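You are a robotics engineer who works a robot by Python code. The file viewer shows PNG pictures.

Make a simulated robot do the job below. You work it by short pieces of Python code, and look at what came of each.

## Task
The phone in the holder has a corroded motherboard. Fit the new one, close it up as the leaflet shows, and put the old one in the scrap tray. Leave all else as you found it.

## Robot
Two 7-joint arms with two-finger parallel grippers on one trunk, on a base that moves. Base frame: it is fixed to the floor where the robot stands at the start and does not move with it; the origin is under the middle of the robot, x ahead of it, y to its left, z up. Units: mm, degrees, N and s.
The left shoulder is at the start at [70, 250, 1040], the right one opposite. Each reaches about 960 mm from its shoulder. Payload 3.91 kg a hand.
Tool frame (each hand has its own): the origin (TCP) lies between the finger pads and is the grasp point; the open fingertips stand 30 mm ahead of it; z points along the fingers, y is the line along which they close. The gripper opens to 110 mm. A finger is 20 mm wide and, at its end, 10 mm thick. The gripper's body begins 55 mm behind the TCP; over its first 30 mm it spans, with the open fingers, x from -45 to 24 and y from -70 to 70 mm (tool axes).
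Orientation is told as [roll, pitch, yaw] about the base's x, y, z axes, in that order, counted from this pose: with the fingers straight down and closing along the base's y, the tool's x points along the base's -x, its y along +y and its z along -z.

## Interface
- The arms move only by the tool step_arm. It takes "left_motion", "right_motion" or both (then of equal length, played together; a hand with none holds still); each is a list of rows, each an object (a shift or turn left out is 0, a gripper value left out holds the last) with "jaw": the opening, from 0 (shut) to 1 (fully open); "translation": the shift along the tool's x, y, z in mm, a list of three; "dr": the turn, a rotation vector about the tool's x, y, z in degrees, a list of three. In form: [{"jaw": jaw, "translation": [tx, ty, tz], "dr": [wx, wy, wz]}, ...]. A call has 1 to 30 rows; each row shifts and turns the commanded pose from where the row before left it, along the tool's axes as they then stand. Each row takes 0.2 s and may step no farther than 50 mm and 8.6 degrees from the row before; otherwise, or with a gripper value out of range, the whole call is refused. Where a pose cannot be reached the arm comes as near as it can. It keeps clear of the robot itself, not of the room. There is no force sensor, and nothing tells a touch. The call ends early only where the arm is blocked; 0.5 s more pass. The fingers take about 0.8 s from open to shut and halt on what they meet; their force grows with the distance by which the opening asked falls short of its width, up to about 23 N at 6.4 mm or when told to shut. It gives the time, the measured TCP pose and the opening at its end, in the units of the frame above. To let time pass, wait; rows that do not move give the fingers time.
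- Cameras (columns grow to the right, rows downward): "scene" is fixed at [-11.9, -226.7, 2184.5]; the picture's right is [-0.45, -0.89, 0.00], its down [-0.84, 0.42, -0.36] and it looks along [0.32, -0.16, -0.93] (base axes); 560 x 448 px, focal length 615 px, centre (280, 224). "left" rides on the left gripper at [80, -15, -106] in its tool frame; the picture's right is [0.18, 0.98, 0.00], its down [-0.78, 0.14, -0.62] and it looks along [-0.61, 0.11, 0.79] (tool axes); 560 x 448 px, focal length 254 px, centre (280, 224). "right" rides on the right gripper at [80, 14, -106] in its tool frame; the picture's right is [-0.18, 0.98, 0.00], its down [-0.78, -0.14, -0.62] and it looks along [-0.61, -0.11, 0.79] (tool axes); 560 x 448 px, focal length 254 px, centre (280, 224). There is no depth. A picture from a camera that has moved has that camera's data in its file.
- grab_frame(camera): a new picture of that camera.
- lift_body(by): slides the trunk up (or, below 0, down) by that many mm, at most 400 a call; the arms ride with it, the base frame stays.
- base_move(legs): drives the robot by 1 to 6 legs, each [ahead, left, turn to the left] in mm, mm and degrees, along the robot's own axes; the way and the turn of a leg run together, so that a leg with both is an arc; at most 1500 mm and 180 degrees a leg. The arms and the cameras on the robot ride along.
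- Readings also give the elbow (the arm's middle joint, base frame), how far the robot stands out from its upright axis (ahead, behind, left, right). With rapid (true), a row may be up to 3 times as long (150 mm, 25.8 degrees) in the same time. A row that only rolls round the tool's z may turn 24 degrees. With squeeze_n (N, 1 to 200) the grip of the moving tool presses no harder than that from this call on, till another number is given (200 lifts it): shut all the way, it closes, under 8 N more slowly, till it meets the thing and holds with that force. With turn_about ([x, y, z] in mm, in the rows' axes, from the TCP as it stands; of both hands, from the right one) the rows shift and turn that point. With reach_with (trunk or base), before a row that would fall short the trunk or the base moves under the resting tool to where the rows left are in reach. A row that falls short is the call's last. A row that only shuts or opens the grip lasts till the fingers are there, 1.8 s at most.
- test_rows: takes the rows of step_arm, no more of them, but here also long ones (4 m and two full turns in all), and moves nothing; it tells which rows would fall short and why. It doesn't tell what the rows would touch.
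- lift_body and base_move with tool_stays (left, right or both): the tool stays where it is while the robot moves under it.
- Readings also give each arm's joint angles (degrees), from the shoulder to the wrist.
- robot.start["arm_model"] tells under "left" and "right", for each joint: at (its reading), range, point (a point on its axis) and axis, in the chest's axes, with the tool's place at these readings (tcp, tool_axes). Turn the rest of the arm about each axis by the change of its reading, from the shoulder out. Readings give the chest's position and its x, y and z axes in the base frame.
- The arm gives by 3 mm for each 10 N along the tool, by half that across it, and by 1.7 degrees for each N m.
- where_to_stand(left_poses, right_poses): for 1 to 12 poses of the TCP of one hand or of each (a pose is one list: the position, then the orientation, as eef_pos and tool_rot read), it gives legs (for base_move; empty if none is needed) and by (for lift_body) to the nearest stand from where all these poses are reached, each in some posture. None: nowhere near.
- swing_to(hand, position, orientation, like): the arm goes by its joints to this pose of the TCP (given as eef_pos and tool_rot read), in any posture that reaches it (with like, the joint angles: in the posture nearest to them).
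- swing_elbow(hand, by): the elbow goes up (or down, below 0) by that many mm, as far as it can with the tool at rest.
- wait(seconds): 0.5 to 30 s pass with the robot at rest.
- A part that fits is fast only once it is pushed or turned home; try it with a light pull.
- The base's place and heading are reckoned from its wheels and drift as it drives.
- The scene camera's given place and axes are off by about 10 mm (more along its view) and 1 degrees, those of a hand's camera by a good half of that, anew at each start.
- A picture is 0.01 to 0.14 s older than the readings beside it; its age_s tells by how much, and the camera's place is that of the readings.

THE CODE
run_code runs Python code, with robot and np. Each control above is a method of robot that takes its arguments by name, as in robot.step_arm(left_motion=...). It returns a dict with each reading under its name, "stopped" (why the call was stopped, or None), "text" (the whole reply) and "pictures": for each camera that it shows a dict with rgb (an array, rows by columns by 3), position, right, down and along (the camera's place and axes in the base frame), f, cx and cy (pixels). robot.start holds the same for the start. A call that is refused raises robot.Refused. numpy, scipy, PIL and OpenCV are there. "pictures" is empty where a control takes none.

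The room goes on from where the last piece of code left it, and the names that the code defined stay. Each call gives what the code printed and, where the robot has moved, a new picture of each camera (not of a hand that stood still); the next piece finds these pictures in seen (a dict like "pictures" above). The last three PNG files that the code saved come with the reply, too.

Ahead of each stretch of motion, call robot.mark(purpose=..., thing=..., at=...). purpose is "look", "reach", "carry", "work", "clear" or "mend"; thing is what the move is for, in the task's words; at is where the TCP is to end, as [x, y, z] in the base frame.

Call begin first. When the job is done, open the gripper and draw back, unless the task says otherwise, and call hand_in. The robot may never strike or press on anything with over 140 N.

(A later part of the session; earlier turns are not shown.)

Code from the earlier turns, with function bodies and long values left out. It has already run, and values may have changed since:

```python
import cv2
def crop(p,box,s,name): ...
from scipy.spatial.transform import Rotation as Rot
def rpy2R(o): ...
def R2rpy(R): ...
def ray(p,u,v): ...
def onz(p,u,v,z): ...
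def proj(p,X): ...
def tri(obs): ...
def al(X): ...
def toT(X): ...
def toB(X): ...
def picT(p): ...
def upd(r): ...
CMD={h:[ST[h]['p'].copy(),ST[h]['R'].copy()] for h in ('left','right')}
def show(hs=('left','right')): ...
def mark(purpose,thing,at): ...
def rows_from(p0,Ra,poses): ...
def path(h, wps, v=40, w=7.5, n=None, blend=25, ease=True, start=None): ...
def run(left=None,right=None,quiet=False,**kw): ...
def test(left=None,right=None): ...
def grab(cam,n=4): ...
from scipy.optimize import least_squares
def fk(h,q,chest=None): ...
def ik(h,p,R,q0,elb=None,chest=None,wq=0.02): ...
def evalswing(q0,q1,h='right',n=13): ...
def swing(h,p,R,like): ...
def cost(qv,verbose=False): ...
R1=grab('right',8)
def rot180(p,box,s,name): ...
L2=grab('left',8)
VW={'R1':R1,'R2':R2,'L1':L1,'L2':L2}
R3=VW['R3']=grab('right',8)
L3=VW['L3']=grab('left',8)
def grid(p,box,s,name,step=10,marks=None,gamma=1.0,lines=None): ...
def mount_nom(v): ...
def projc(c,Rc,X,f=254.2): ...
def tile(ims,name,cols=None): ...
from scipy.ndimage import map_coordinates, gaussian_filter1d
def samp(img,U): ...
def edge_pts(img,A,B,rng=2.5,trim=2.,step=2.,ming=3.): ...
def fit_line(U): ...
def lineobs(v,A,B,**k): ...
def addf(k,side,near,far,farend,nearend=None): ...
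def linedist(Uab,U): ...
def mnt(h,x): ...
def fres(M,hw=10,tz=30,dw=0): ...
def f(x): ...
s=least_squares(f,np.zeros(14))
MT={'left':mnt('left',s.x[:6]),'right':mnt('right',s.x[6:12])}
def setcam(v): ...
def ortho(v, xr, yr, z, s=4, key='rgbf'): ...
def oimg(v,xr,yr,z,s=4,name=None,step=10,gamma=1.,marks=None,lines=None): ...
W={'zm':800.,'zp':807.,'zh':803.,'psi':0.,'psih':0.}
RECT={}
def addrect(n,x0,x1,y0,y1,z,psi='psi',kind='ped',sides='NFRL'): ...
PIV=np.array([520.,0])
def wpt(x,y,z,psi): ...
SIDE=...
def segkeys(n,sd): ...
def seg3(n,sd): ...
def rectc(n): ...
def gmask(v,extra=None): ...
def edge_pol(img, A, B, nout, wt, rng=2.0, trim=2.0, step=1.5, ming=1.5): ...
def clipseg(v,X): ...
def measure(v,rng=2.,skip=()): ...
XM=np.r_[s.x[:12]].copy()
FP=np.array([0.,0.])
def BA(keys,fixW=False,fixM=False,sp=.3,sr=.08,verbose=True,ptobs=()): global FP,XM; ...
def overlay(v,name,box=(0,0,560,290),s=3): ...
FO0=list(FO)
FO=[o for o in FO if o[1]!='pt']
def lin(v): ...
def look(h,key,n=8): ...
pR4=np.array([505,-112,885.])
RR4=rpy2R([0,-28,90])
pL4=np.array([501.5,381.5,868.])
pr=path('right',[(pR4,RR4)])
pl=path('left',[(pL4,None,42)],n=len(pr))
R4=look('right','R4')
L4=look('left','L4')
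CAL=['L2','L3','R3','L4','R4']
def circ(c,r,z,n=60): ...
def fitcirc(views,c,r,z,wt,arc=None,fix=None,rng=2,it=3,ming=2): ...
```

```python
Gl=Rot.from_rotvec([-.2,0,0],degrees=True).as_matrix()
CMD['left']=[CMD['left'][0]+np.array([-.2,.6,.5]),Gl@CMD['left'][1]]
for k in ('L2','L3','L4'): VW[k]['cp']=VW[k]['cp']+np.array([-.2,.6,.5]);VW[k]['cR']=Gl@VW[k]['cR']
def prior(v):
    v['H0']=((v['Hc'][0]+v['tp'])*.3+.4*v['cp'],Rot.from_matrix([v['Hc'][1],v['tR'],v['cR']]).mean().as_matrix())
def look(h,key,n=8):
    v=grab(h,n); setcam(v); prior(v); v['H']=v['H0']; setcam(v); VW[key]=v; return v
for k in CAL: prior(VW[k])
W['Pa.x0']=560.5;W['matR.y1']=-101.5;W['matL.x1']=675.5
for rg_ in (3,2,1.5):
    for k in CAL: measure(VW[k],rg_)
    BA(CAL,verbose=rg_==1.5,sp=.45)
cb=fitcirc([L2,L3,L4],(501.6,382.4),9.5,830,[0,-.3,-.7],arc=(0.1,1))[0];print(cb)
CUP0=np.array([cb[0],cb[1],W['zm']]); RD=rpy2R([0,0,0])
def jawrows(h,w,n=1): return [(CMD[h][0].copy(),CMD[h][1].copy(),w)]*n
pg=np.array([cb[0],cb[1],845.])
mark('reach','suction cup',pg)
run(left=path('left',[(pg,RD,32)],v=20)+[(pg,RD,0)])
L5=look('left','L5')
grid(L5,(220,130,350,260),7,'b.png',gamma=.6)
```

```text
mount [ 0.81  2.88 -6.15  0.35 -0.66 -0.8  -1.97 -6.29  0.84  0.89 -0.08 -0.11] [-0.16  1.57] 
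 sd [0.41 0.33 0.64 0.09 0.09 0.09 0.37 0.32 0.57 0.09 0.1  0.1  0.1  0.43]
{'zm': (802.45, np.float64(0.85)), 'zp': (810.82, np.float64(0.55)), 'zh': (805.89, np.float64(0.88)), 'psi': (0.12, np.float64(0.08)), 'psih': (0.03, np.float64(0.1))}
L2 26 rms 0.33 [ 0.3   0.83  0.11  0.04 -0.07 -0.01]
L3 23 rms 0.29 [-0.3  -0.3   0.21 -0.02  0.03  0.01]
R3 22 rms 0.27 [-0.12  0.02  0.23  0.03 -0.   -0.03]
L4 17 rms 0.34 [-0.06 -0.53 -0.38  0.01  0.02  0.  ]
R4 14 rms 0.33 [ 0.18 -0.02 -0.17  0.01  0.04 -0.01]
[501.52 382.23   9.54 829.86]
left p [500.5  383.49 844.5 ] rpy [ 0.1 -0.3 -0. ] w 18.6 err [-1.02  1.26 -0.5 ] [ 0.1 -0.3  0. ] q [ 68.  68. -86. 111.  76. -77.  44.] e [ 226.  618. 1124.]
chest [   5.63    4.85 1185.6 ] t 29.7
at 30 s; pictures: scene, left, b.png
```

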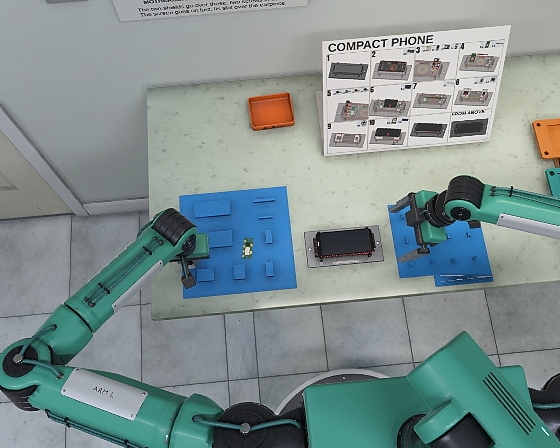

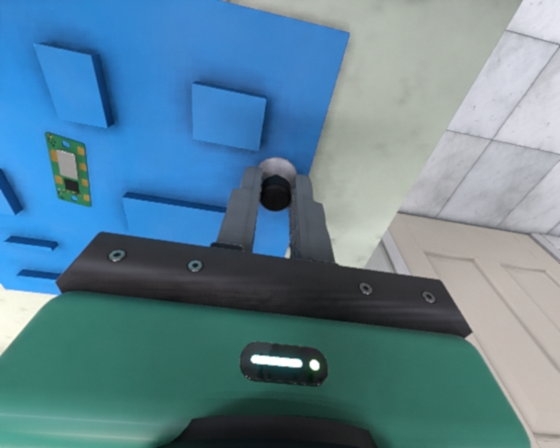

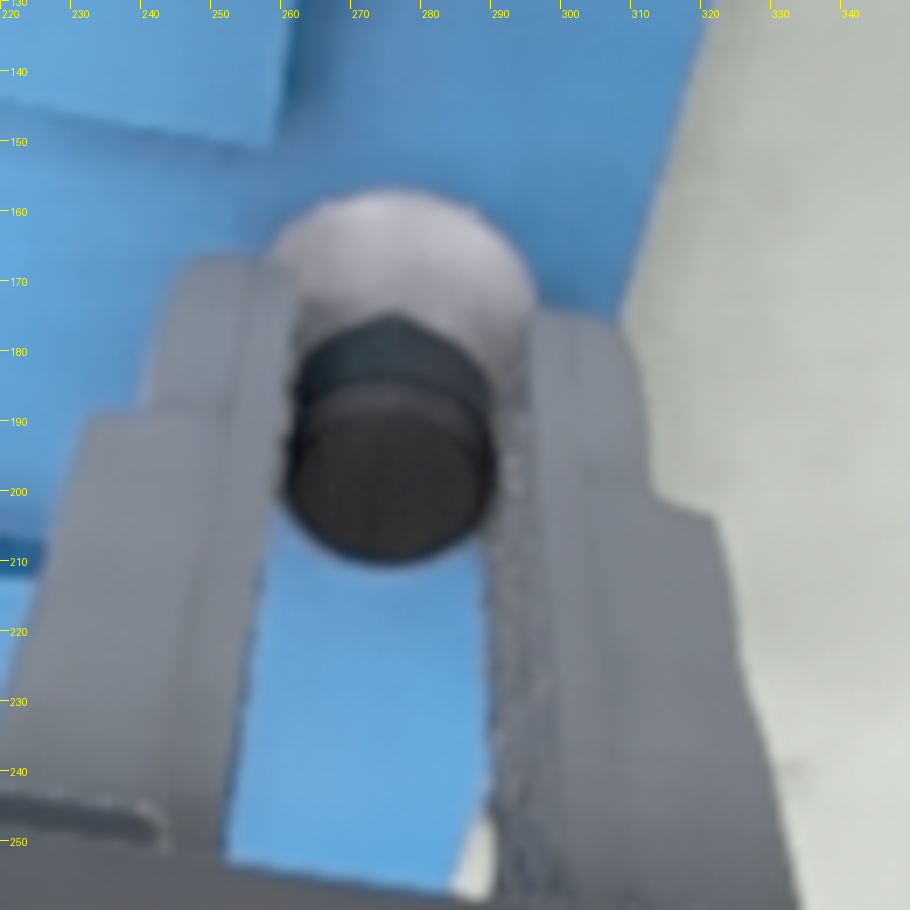

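```python
measure(L5,2);CAL.append('L5')
pS=np.array([508.,19.8,882.])
pl=path('left',[([501.5,375,895],RD),([508,25,905],RD),(pS,RD)],v=40,blend=20)
mark('reach','screen, with the suction cup',pS)
run(left=pl)
L6=look('left','L6');R6=look('right','R6')
CAL+=['L6','R6']
for rg_ in (2.5,1.5):
    for k in CAL: measure(VW[k],rg_)
    BA(CAL,verbose=rg_==1.5,sp=.45)
overlay(L6,'a.png');grid(R6,(240,180,360,290),8,'b.png',gamma=.6)
```

```text
left p [507.86  19.97 881.7 ] rpy [-0.2 -0.1  0.1] w 18.6 err [-0.14  0.17 -0.3 ] [-0.2 -0.1  0.1] q [ 72.  22. -86. 104.  72. -91.  82.] e [ 433.  385. 1074.]
chest [   5.75    2.86 1188.2 ] t 33.2
mount [ 1.3   3.31 -6.86  0.47 -0.71 -0.69 -1.67 -6.23  0.63  0.86 -0.12 -0.06] [-0.15  1.95] 
 sd [0.3  0.19 0.45 0.05 0.06 0.06 0.27 0.24 0.45 0.07 0.07 0.07 0.1  0.31]
{'zm': (802.7, np.float64(0.44)), 'zp': (810.85, np.float64(0.37)), 'zh': (806.25, np.float64(0.54)), 'psi': (0.04, np.float64(0.05)), 'psih': (-0.01, np.float64(0.07))}
L2 26 rms 0.33 [ 0.38  0.82  0.58  0.04 -0.07  0.01]
L3 22 rms 0.3 [-0.2  -0.24  0.36 -0.01  0.02  0.04]
R3 22 rms 0.29 [ 0.15  0.16  0.01 -0.01 -0.   -0.03]
L4 17 rms 0.34 [ 0.07 -0.44 -0.42  0.03  0.03  0.02]
R4 14 rms 0.31 [ 0.38  0.36 -0.08  0.01  0.05  0.01]
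L5 14 rms 0.28 [-0.1  -0.14  0.15  0.02 -0.01 -0.02]
L6 25 rms 0.43 [-0.71 -0.48 -0.02 -0.07  0.01 -0.04]
R6 14 rms 0.5 [ 0.03 -0.05 -0.58  0.    0.06 -0.  ]
at 33 s; pictures: scene, left, a.png, b.png
```

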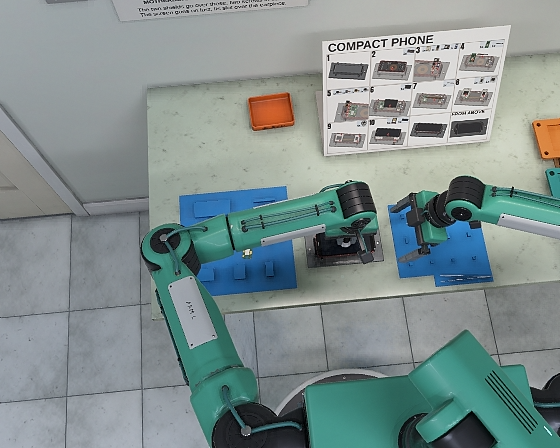

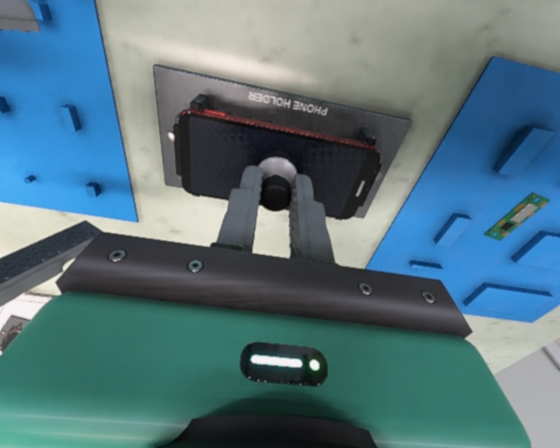

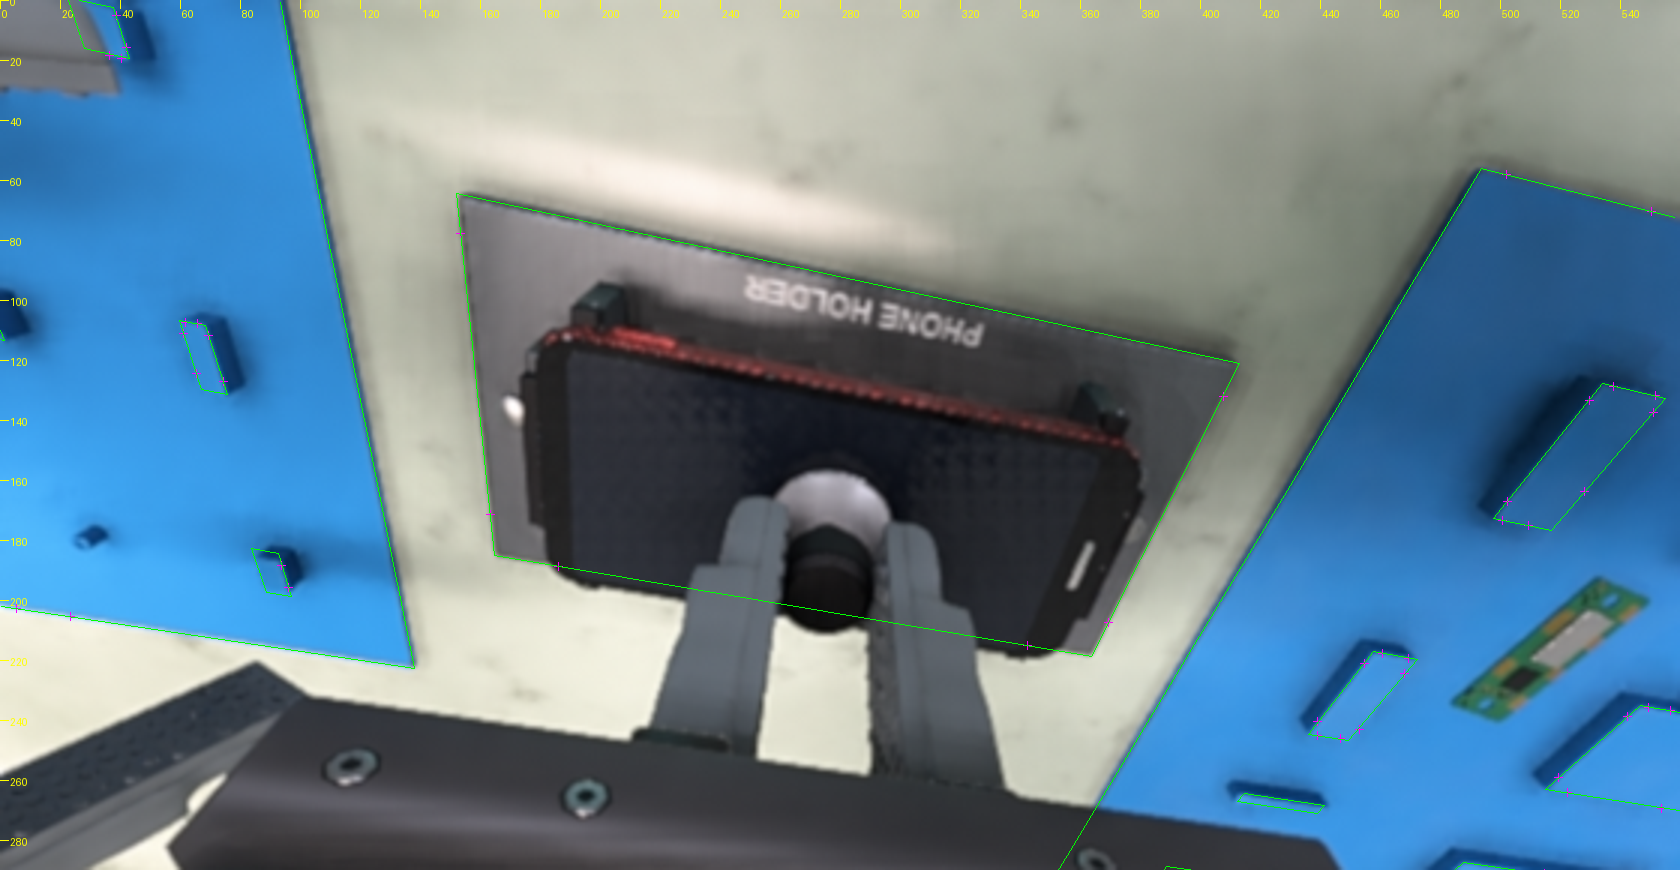

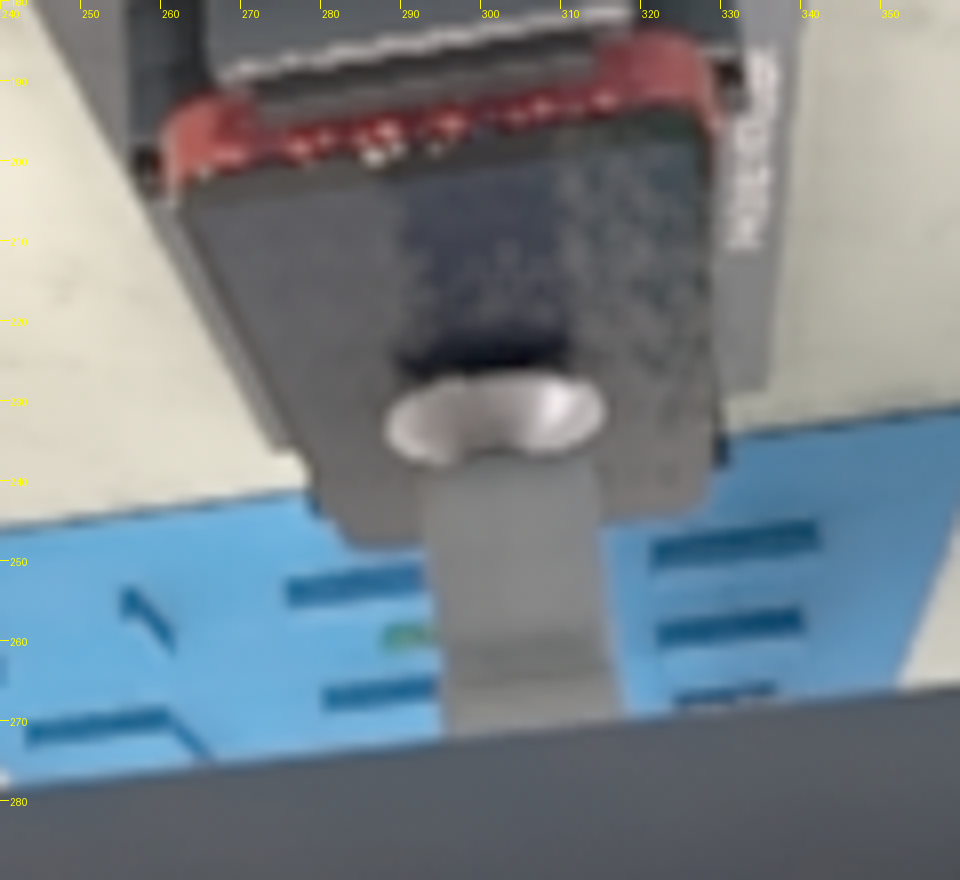

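```python
OCC={'phone':np.array([[x,y,z] for x in (476,540) for y in (-51,90) for z in (812,835)],float)}
_gm=gmask
def gmask(v,world=False):
    m=_gm(v)
    return m
def occmask(v,names):
    m=np.zeros((448,560),np.uint8)
    for n in names:
        X=OCC[n] if isinstance(n,str) else n
        if ((X-v['position'])@v['along']).min()>10: cv2.fillConvexPoly(m,cv2.convexHull(np.clip(proj(v,X),-3000,3000).astype(np.int32)),1)
    return cv2.dilate(m,np.ones((5,5),np.uint8))
def measure(v,rng=2.,skip=()):
    m0=gmask(v);m1=m0|occmask(v,v.get('occ',['phone']));obs=[]
    for n,r in RECT.items():
        if n in skip or n in v.get('skip',()): continue
        if r.get('only') is not None and not any(v is VW.get(k) for k in r['only']): continue
        m=m0 if r['kind']=='phone' else m1
        for sd in r['sides']:
            X=seg3(n,sd);cs=clipseg(v,X)
            if cs is None: continue
            A,B,Xm=cs;o3=np.r_[SIDE[sd][2],0];nout=proj(v,Xm+o3*.5)-proj(v,Xm);facing=(v['position']-Xm)@o3>0;ming=10
            if r['kind']=='mat':
                if facing: continue
                wt=[-1,0,0]
            elif r['kind']=='plate':
                if facing: continue
                wt=[-.3,-.4,-.3]
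            elif r['kind']=='phone': wt=r['wt'];ming=r.get('ming',2)
            else: wt=[0,.5,.5];ming=3
            U=edge_pol(lin(v),A,B,nout,wt,rng=rng,ming=ming)
            U=U[m[U[:,1].astype(int),U[:,0].astype(int)]==0]
            if len(U)<4: continue
            o=fit_line(U)
            if o is None or o[2]<max(4,.6*len(U)) or o[1]>.25: continue
            d=o[0][1]-o[0][0];e_=(B-A)/np.linalg.norm(B-A)
            if abs(d[0]*e_[1]-d[1]*e_[0])>rng+.5: continue
            obs.append((n,sd,o[0],(.15 if facing or r['kind']!='ped' else .3)*np.sqrt(1+8/o[2])))
    v['obs']=obs;return obs
W['zs']=834.;W['psis']=0.
addrect('act',481,536,-39.5,75,'zs','psis',kind='phone');RECT['act'].update(wt=[0,0,1.],only=['R3','R4','L6','R6'],ming=1)
W['Pa.x0']=562.
for rg_ in (2.5,1.5):
    for k in CAL: measure(VW[k],rg_)
    BA(CAL,verbose=rg_==1.5,sp=.45)
print({k:round(x,2) for k,x in W.items() if k.startswith(('act','plate'))})
print([[o[:2] for o in VW[k]['obs'] if o[0]=='act'] for k in ('R3','R4','L6')])
```

```text
mount [ 1.34  3.31 -6.9   0.47 -0.71 -0.7  -1.4  -6.3   0.69  0.85 -0.25 -0.08] [-0.13  2.01] 
 sd [0.3  0.19 0.45 0.05 0.06 0.06 0.26 0.21 0.45 0.06 0.07 0.07 0.1  0.31]
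{'zm': (802.78, np.float64(0.44)), 'zp': (810.92, np.float64(0.37)), 'zh': (805.74, np.float64(0.63)), 'psi': (0.04, np.float64(0.05)), 'psih': (0.05, np.float64(0.07)), 'zs': (835.06, np.float64(0.39)), 'psis': (0.07, np.float64(0.07))}
L2 26 rms 0.34 [ 0.38  0.84  0.54  0.03 -0.06  0.01]
L3 22 rms 0.3 [-0.21 -0.24  0.32 -0.01  0.02  0.04]
R3 26 rms 0.33 [ 0.03  0.17  0.03  0.02  0.05 -0.03]
L4 17 rms 0.34 [ 0.07 -0.46 -0.45  0.03  0.03  0.02]
R4 18 rms 0.51 [ 0.42  0.31 -0.02  0.05  0.04 -0.  ]
L5 14 rms 0.28 [-0.1  -0.16  0.13  0.02 -0.01 -0.02]
L6 29 rms 0.42 [-0.67 -0.38 -0.05 -0.07  0.   -0.04]
R6 17 rms 0.49 [ 0.08 -0.09 -0.51  0.03  0.05 -0.01]
{'plate.x0': 463.47, 'plate.x1': 553.01, 'plate.y0': -70.12, 'plate.y1': 109.1, 'act.x0': 481.26, 'act.x1': 535.25, 'act.y0': -39.29, 'act.y1': 74.49}
[[('act', 'N'), ('act', 'F'), ('act', 'R'), ('act', 'L')], [('act', 'N'), ('act', 'F'), ('act', 'R'), ('act', 'L')], [('act', 'N'), ('act', 'R'), ('act', 'L')]]
at 33 s; pictures: none, as the robot has not moved
```

```python
zc=W['zs']+845-W['zm'];print(zc)
def pz(h,z,n=1,jaw=None):
    p,R=CMD[h];return [(np.array([p[0],p[1],p[2]+(z-p[2])*(i+1)/n]),R,jaw) for i in range(n)]
def vline(p,R,zs,jaw=None): return [(np.array([p[0],p[1],z]),R,jaw) for z in zs]
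mark('work','screen, with the suction cup',[508,19.8,zc+7])
run(left=vline(pS,RD,[zc+1.5,zc-1,zc-2.6,zc-2.6,zc-2.6,zc,zc+2,zc+4.5,zc+7]))
L7=look('left','L7');R7=look('right','R7')
grid(L7,(140,60,420,260),5,'a.png',gamma=.6);grid(R7,(240,170,360,280),8,'b.png',gamma=.6)
```

```text
877.2816977376888
left p [507.63  19.45 883.7 ] rpy [-0.2 -0.1 -0. ] w 18.6 err [-0.37 -0.35 -0.58] [-0.2 -0.1 -0. ] q [ 72.  22. -86. 105.  73. -91.  82.] e [ 433.  385. 1074.]
chest [   5.88    2.81 1188.2 ] t 35.3
at 35 s; pictures: scene, a.png, b.png
```

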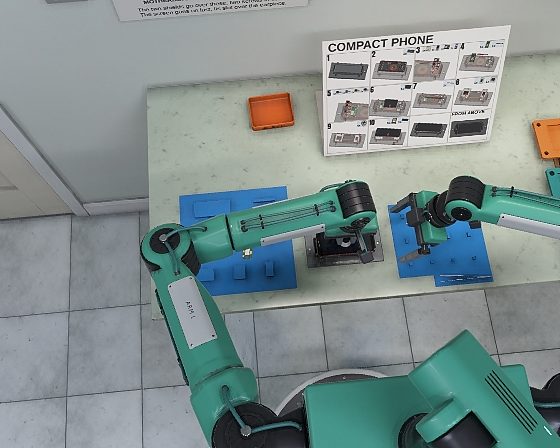

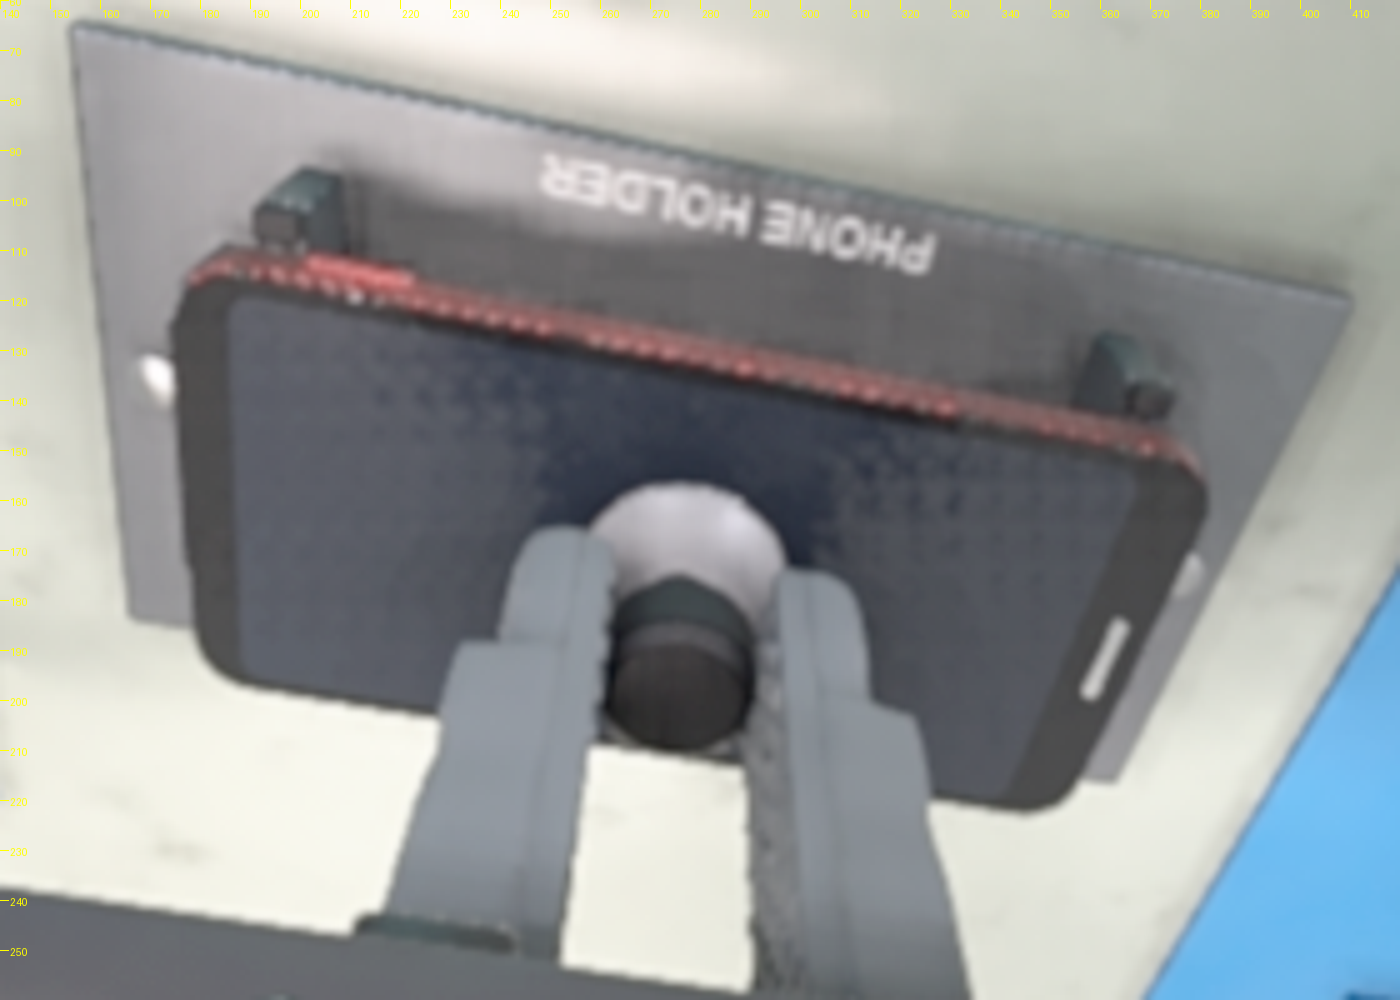

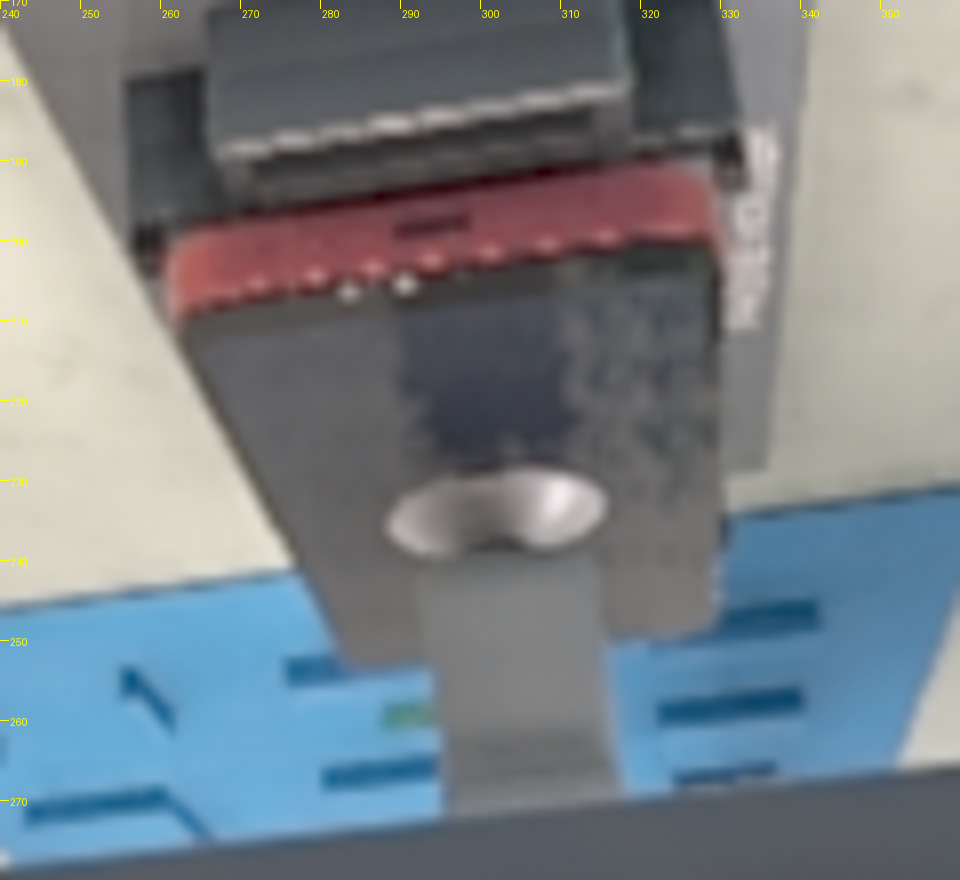

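```python
def refine(key,sp=.5):
    v=VW[key]
    for rg_ in (2.5,1.5):
        measure(v,rg_); BA([key],fixW=True,fixM=True,sp=sp,verbose=rg_==1.5)
    return v
def fitrect(views,c,size,z,psi=0.,wt=(0,0,1),fixz=False,fixsize=True,sides='NFRL',ming=1,rngs=(3,2,1.5),verbose=True):
    x=np.array([c[0],c[1],z,psi,size[0],size[1]],float)
    def corners(x):
        R=Rot.from_euler('z',x[3],degrees=True).as_matrix()
        cs={'N':[(-1,-1),(-1,1)],'F':[(1,-1),(1,1)],'R':[(-1,-1),(1,-1)],'L':[(-1,1),(1,1)]}
        return {k:np.array([R@np.array([a*x[4]/2,b*x[5]/2,0])+x[:3] for a,b in c_]) for k,c_ in cs.items()}
    x0=x.copy()
    for rg_ in rngs:
        ob=[];C=corners(x)
        for v in views:
            m=gmask(v)
            for sd in sides:
                cs=clipseg(v,C[sd])
                if cs is None: continue
                A,B,Xm=cs;o3=np.r_[SIDE[sd][2],0];U=edge_pol(lin(v),A,B,proj(v,Xm+o3*.5)-proj(v,Xm),wt,rng=rg_,ming=ming,trim=3)
                U=U[m[U[:,1].astype(int),U[:,0].astype(int)]==0]
                if len(U)>=4:
                    o=fit_line(U)
                    if o is not None and o[2]>=max(4,.5*len(U)): ob.append((v,sd,o[0]))
        def f(y):
            C=corners(y);return np.r_[np.concatenate([linedist(proj(v,C[sd]),U) for v,sd,U in ob]),(y-x0)*[.01,.01,100 if fixz else .01,.01,100 if fixsize else .01,100 if fixsize else .01]]
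        s_=least_squares(f,x,loss='soft_l1',f_scale=.3);x=s_.x
    if verbose: print('rect',x,'rms',np.sqrt(np.mean(s_.fun[:-6]**2)).round(2),''.join(o[1] for o in ob))
    return x
refine('L7');refine('R7')
ACT=(W['act.x1']-W['act.x0'],W['act.y1']-W['act.y0']);print(rectc('act'),L7['H'][0])
x7=fitrect([L7,R7],rectc('act'),ACT,842)
```

```text
L7 24 rms 0.36 [-0.07  0.11 -0.34 -0.08  0.04  0.  ]
R7 14 rms 0.42 [ 0.1   0.15 -0.5   0.01  0.07 -0.  ]
[508.24  17.59 835.06] [507.36  19.55 883.33]
rect [508.22  17.21 841.67  -0.01  54.   113.79] rms 0.4 NFRLNFR
at 35 s; pictures: none, as the robot has not moved
```

```python
pS2=pS+np.array([0,.3,0])
mark('mend','phone back into the holder',[508,20,zc])
run(left=vline(pS2,RD,[zc+5,zc+3,zc+1.5,zc,zc-1.5,zc-2.5,zc-2.5,zc-.5]))
L8=look('left','L8');R8=look('right','R8');refine('L8');refine('R8');print(L8['H'][0])
x8=fitrect([L8,R8],rectc('act'),ACT,835)
grid(L8,(140,60,420,260),5,'a.png',gamma=.6);grid(R8,(240,170,360,280),8,'b.png',gamma=.6)
```

```text
left p [508.37  18.66 876.4 ] rpy [-0.3 -0.1 -0. ] w 18.6 err [ 0.37 -1.44 -0.38] [-0.3 -0.1 -0. ] q [ 71.  22. -86. 104.  72. -91.  82.] e [ 430.  386. 1070.]
chest [   5.64    2.61 1188.2 ] t 37.0
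L8 25 rms 0.46 [-0.37  0.45  0.19 -0.1  -0.04 -0.01]
R8 14 rms 0.43 [ 0.01  0.01 -0.48  0.02  0.04 -0.02]
[507.53  20.29 876.67]
rect [508.38  17.88 835.     0.08  54.   113.79] rms 0.26 NFRLNFR
at 37 s; pictures: scene, left, a.png, b.png
```

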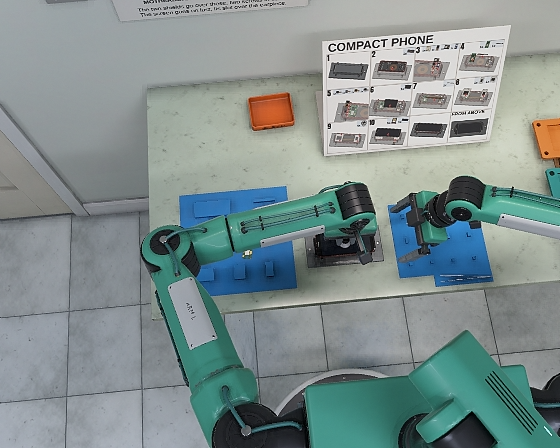

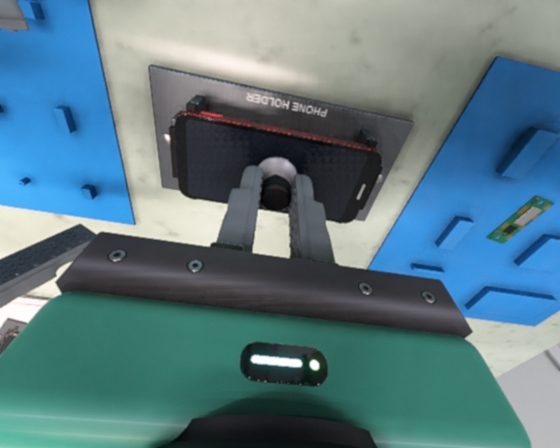

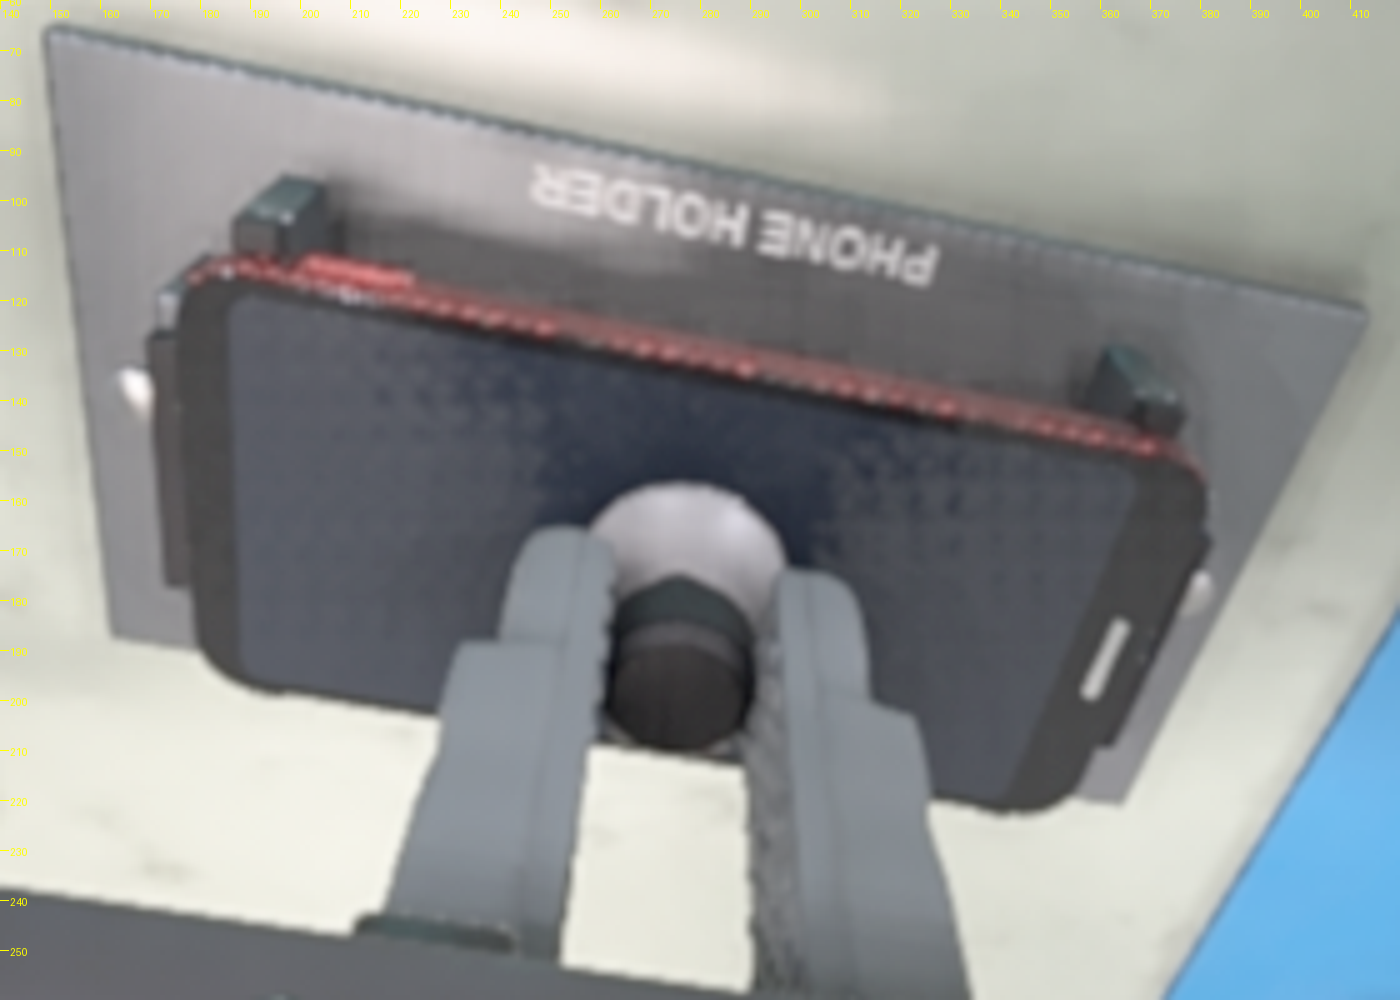

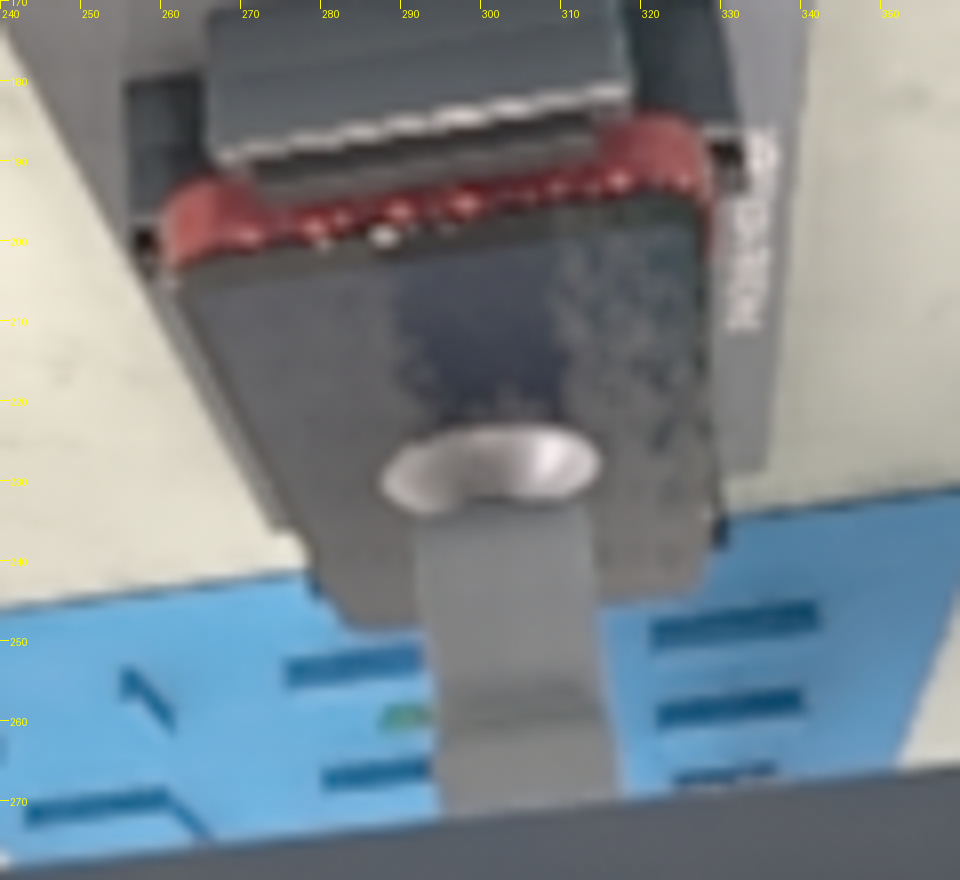

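```python
mark('work','phone in the holder, light pull',[508,20,zc+1.5])
run(left=vline(pS2,RD,[zc+1.3]))
L9=look('left','L9');R9=look('right','R9');refine('L9');refine('R9');print(L9['H'][0])
x9=fitrect([L9,R9],rectc('act'),ACT,835)
```

```text
left p [507.39  20.64 877.9 ] rpy [-0.4  0.1 -0. ] w 18.6 err [-0.61  0.54 -0.68] [-0.4  0.1  0. ] q [ 71.  22. -86. 104.  72. -91.  82.] e [ 429.  387. 1069.]
chest [   5.92    2.71 1188.2 ] t 37.5
L9 25 rms 0.49 [ 0.31 -0.04 -0.26 -0.14 -0.05 -0.01]
R9 14 rms 0.49 [ 0.18  0.02 -0.66  0.02  0.06 -0.01]
[507.61  20.39 877.7 ]
rect [508.34  17.81 836.25   0.17  54.   113.79] rms 0.34 NFRLNFR
at 38 s; pictures: scene
```

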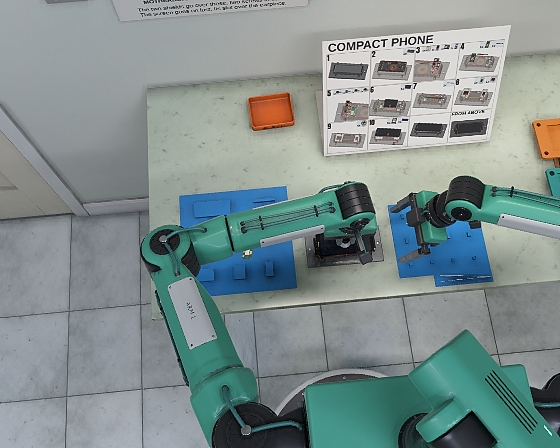

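```python
mark('mend','phone back into the holder',[508,20,zc])
run(left=vline(pS2,RD,[zc-1,zc-3.5,zc-5.8,zc-5.8]))
L10=look('left','L10');R10=look('right','R10');refine('L10');refine('R10');print(L10['H'][0])
x10=fitrect([L10,R10],rectc('act'),ACT,835)
run(left=vline(pS2,RD,[zc-2,zc+1.3]))
L11=look('left','L11');R11=look('right','R11');refine('L11');refine('R11');print(L11['H'][0])
x11=fitrect([L11,R11],rectc('act'),ACT,835)
tile([grid(v,(240,170,360,280),6,None,gamma=.6) for v in (R10,R11)],'a.png')
```

```text
left p [506.61  20.45 875.9 ] rpy [-0.4 -0.4 -0.1] w 18.6 err [-1.39  0.35  4.42] [-0.4 -0.4 -0.1] q [ 71.  22. -86. 104.  72. -91.  82.] e [ 431.  386. 1070.]
chest [   3.69    3.78 1189.9 ] t 38.4
L10 25 rms 0.51 [ 0.35 -0.14  2.55 -0.07  0.02  0.  ]
R10 14 rms 0.5 [-0.09  0.06 -0.36  0.01  0.04 -0.  ]
[507.51  20.25 876.6 ]
rect [508.47  17.87 834.96   0.1   54.   113.79] rms 0.28 NFRLNFR
left p [507.17  21.2  877.9 ] rpy [-0.3 -0.1  0.1] w 18.6 err [-0.83  1.1  -0.68] [-0.3 -0.1  0.1] q [ 71.  22. -86. 104.  72. -91.  82.] e [ 432.  383. 1067.]
chest [   6.84    3.39 1189.5 ] t 39.2
L11 25 rms 0.45 [ 0.24 -0.02 -0.23 -0.1   0.02 -0.04]
R11 14 rms 0.48 [ 0.21  0.03 -0.66  0.02  0.08 -0.  ]
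[507.67  20.31 877.84]
rect [508.5   17.84 836.25   0.12  54.   113.79] rms 0.32 NFRLNFR
at 39 s; pictures: scene, a.png
```

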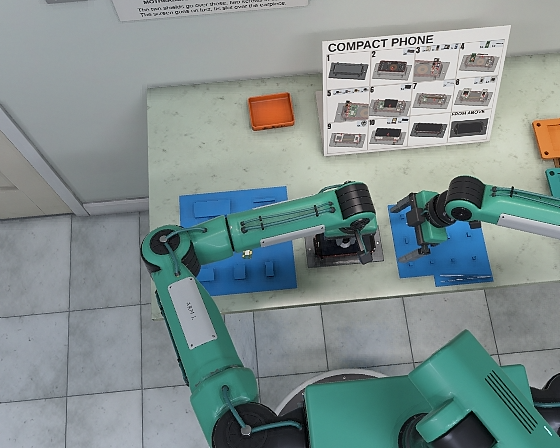

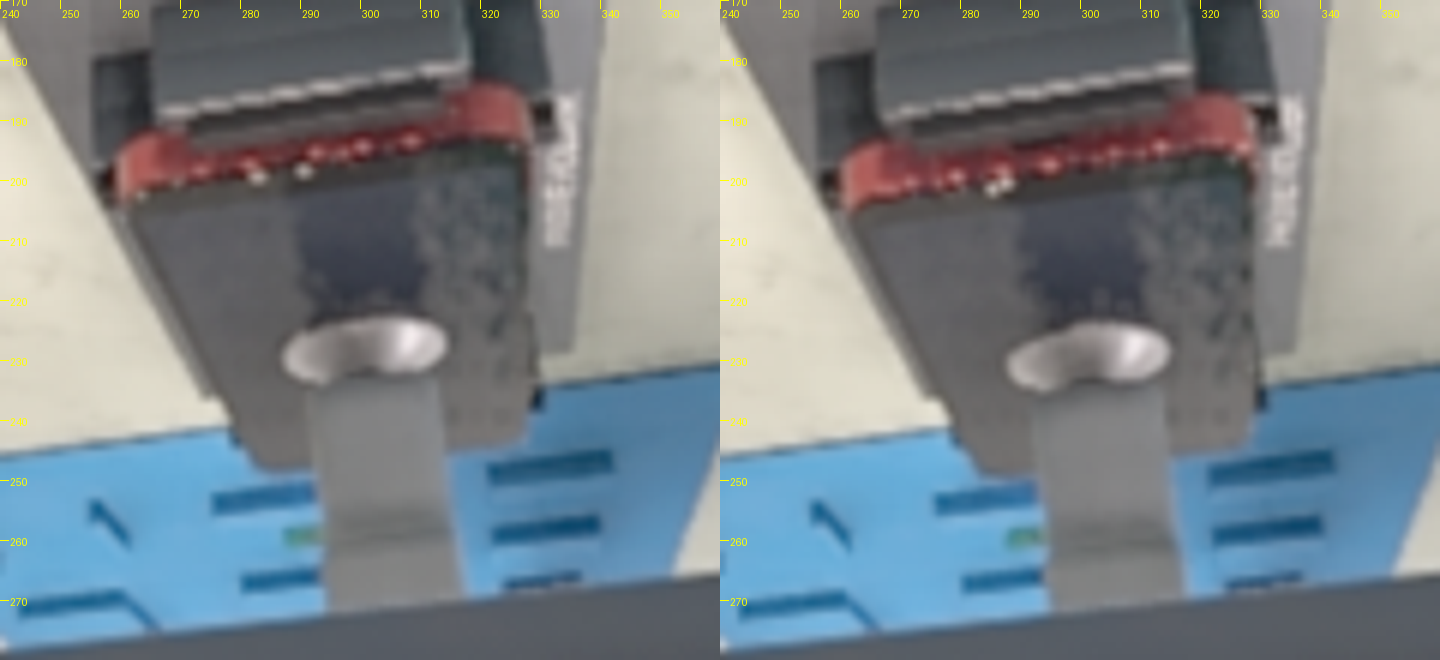

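```python
def enh(v,box,s,g=.6,rot=True):
    im=grid(v,box,s,None,0,gamma=g); return im.rotate(180) if rot else im
tile([enh(R1,(460,140,560,220),8,.5),enh(R1,(335,150,465,230),8,.8)],'a.png')
enh(L7,(150,60,420,170),6,.4).save('b.png')
enh(R7,(230,130,350,230),10,.4).save('c.png')
```

```text
at 39 s; pictures: b.png, c.png
```

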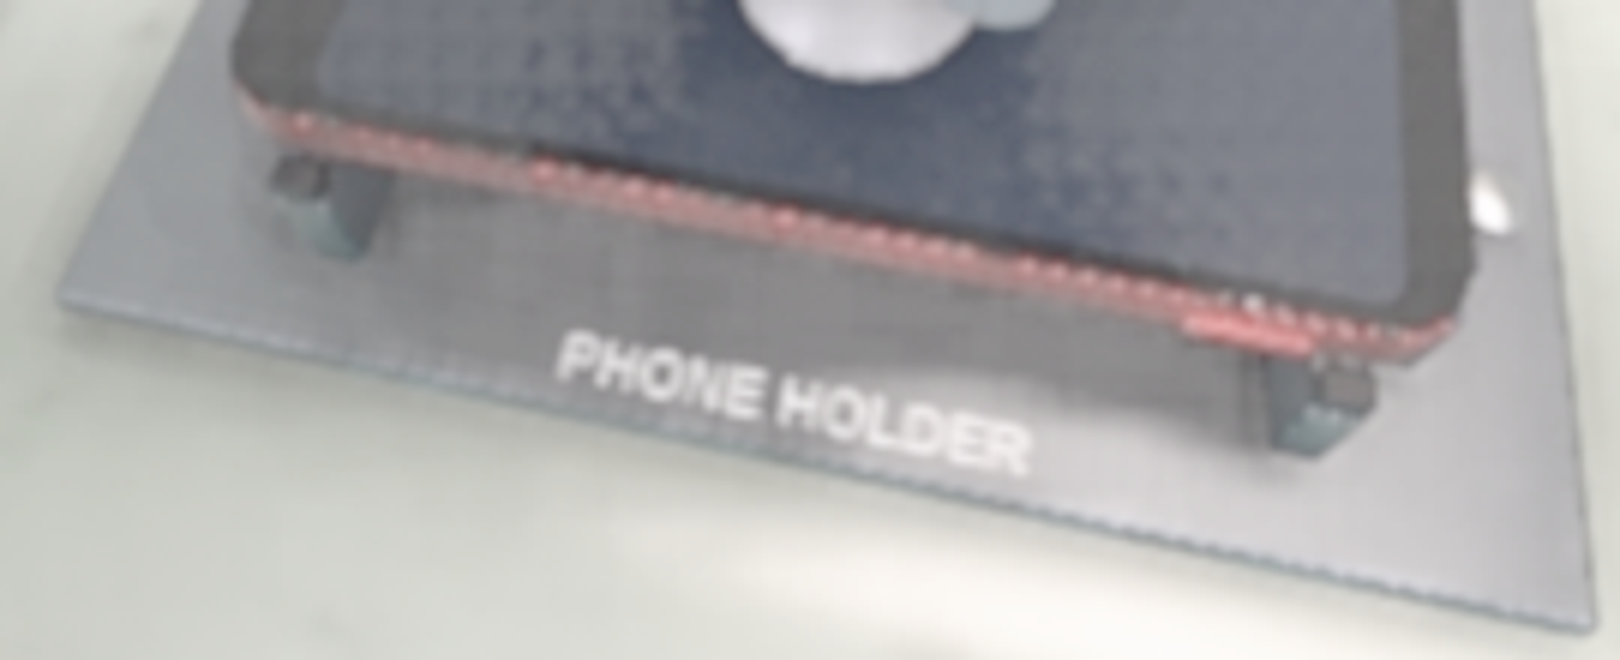

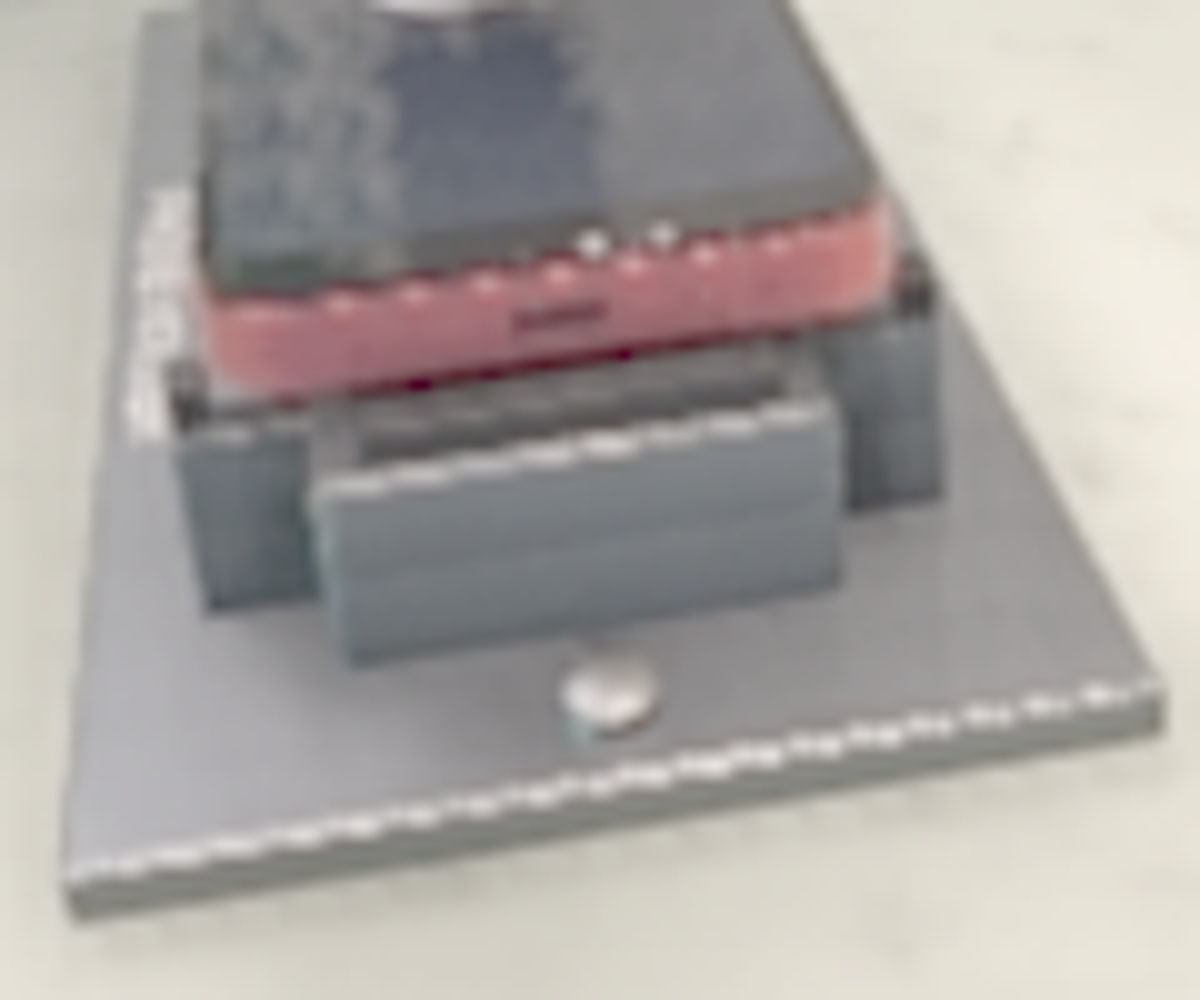

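```python
L8['held']=[]
kb=fitcirc([L8],(507.6,20.2),9.54,862.2,[0,-.3,-.7],arc=(0.75,1),fix={2:9.54,3:862.2});print(kb)
cbase=fitcirc([L8],(507.6,20.2),14,836.5,[.4,.3,.3],arc=(-1,-.3),fix={2:14.02,3:836.5});print(cbase)
c5=fitcirc([L5],(501.6,382.2),14,804.4,[1,0,0],arc=(-1,-.3),fix={2:14.02,3:804.4});print(c5,L5['H'][0])
tile([oimg(R3,(470,546),(-56,0),834,12,step=5,gamma=.45),oimg(L6,(470,546),(-56,0),834,12,step=5,gamma=.45)],'a.png')
RH=rpy2R([0,-48,90]);print(RH.round(2))
tipc=np.array([508.3,3.,831.]);pH=tipc-30*RH[:,2];print(pH,pH+RH@MT['right'][0])
RLm=rpy2R([0,0,-90])
test(left=path('left',[([507.7,20.2,877.3],RLm)]),right=path('right',[(pH,RH)],n=13))
```

```text
(array([508.57,  18.77,   9.54, 862.2 ]), np.float64(0.18646366260932368), 13)
(array([507.79,  19.78,  14.02, 836.5 ]), np.float64(0.09633640031806796), 22)
(array([501.51, 382.46,  14.02, 804.4 ]), np.float64(0.08113117276161219), 21) [500.71 382.65 844.79]
[[-0.   -1.    0.  ]
 [-0.67  0.    0.74]
 [-0.74  0.   -0.67]]
[508.3  -19.29 851.07] [ 500.71 -149.17  862.96]
every row is in reach
at 39 s; pictures: scene, a.png
```

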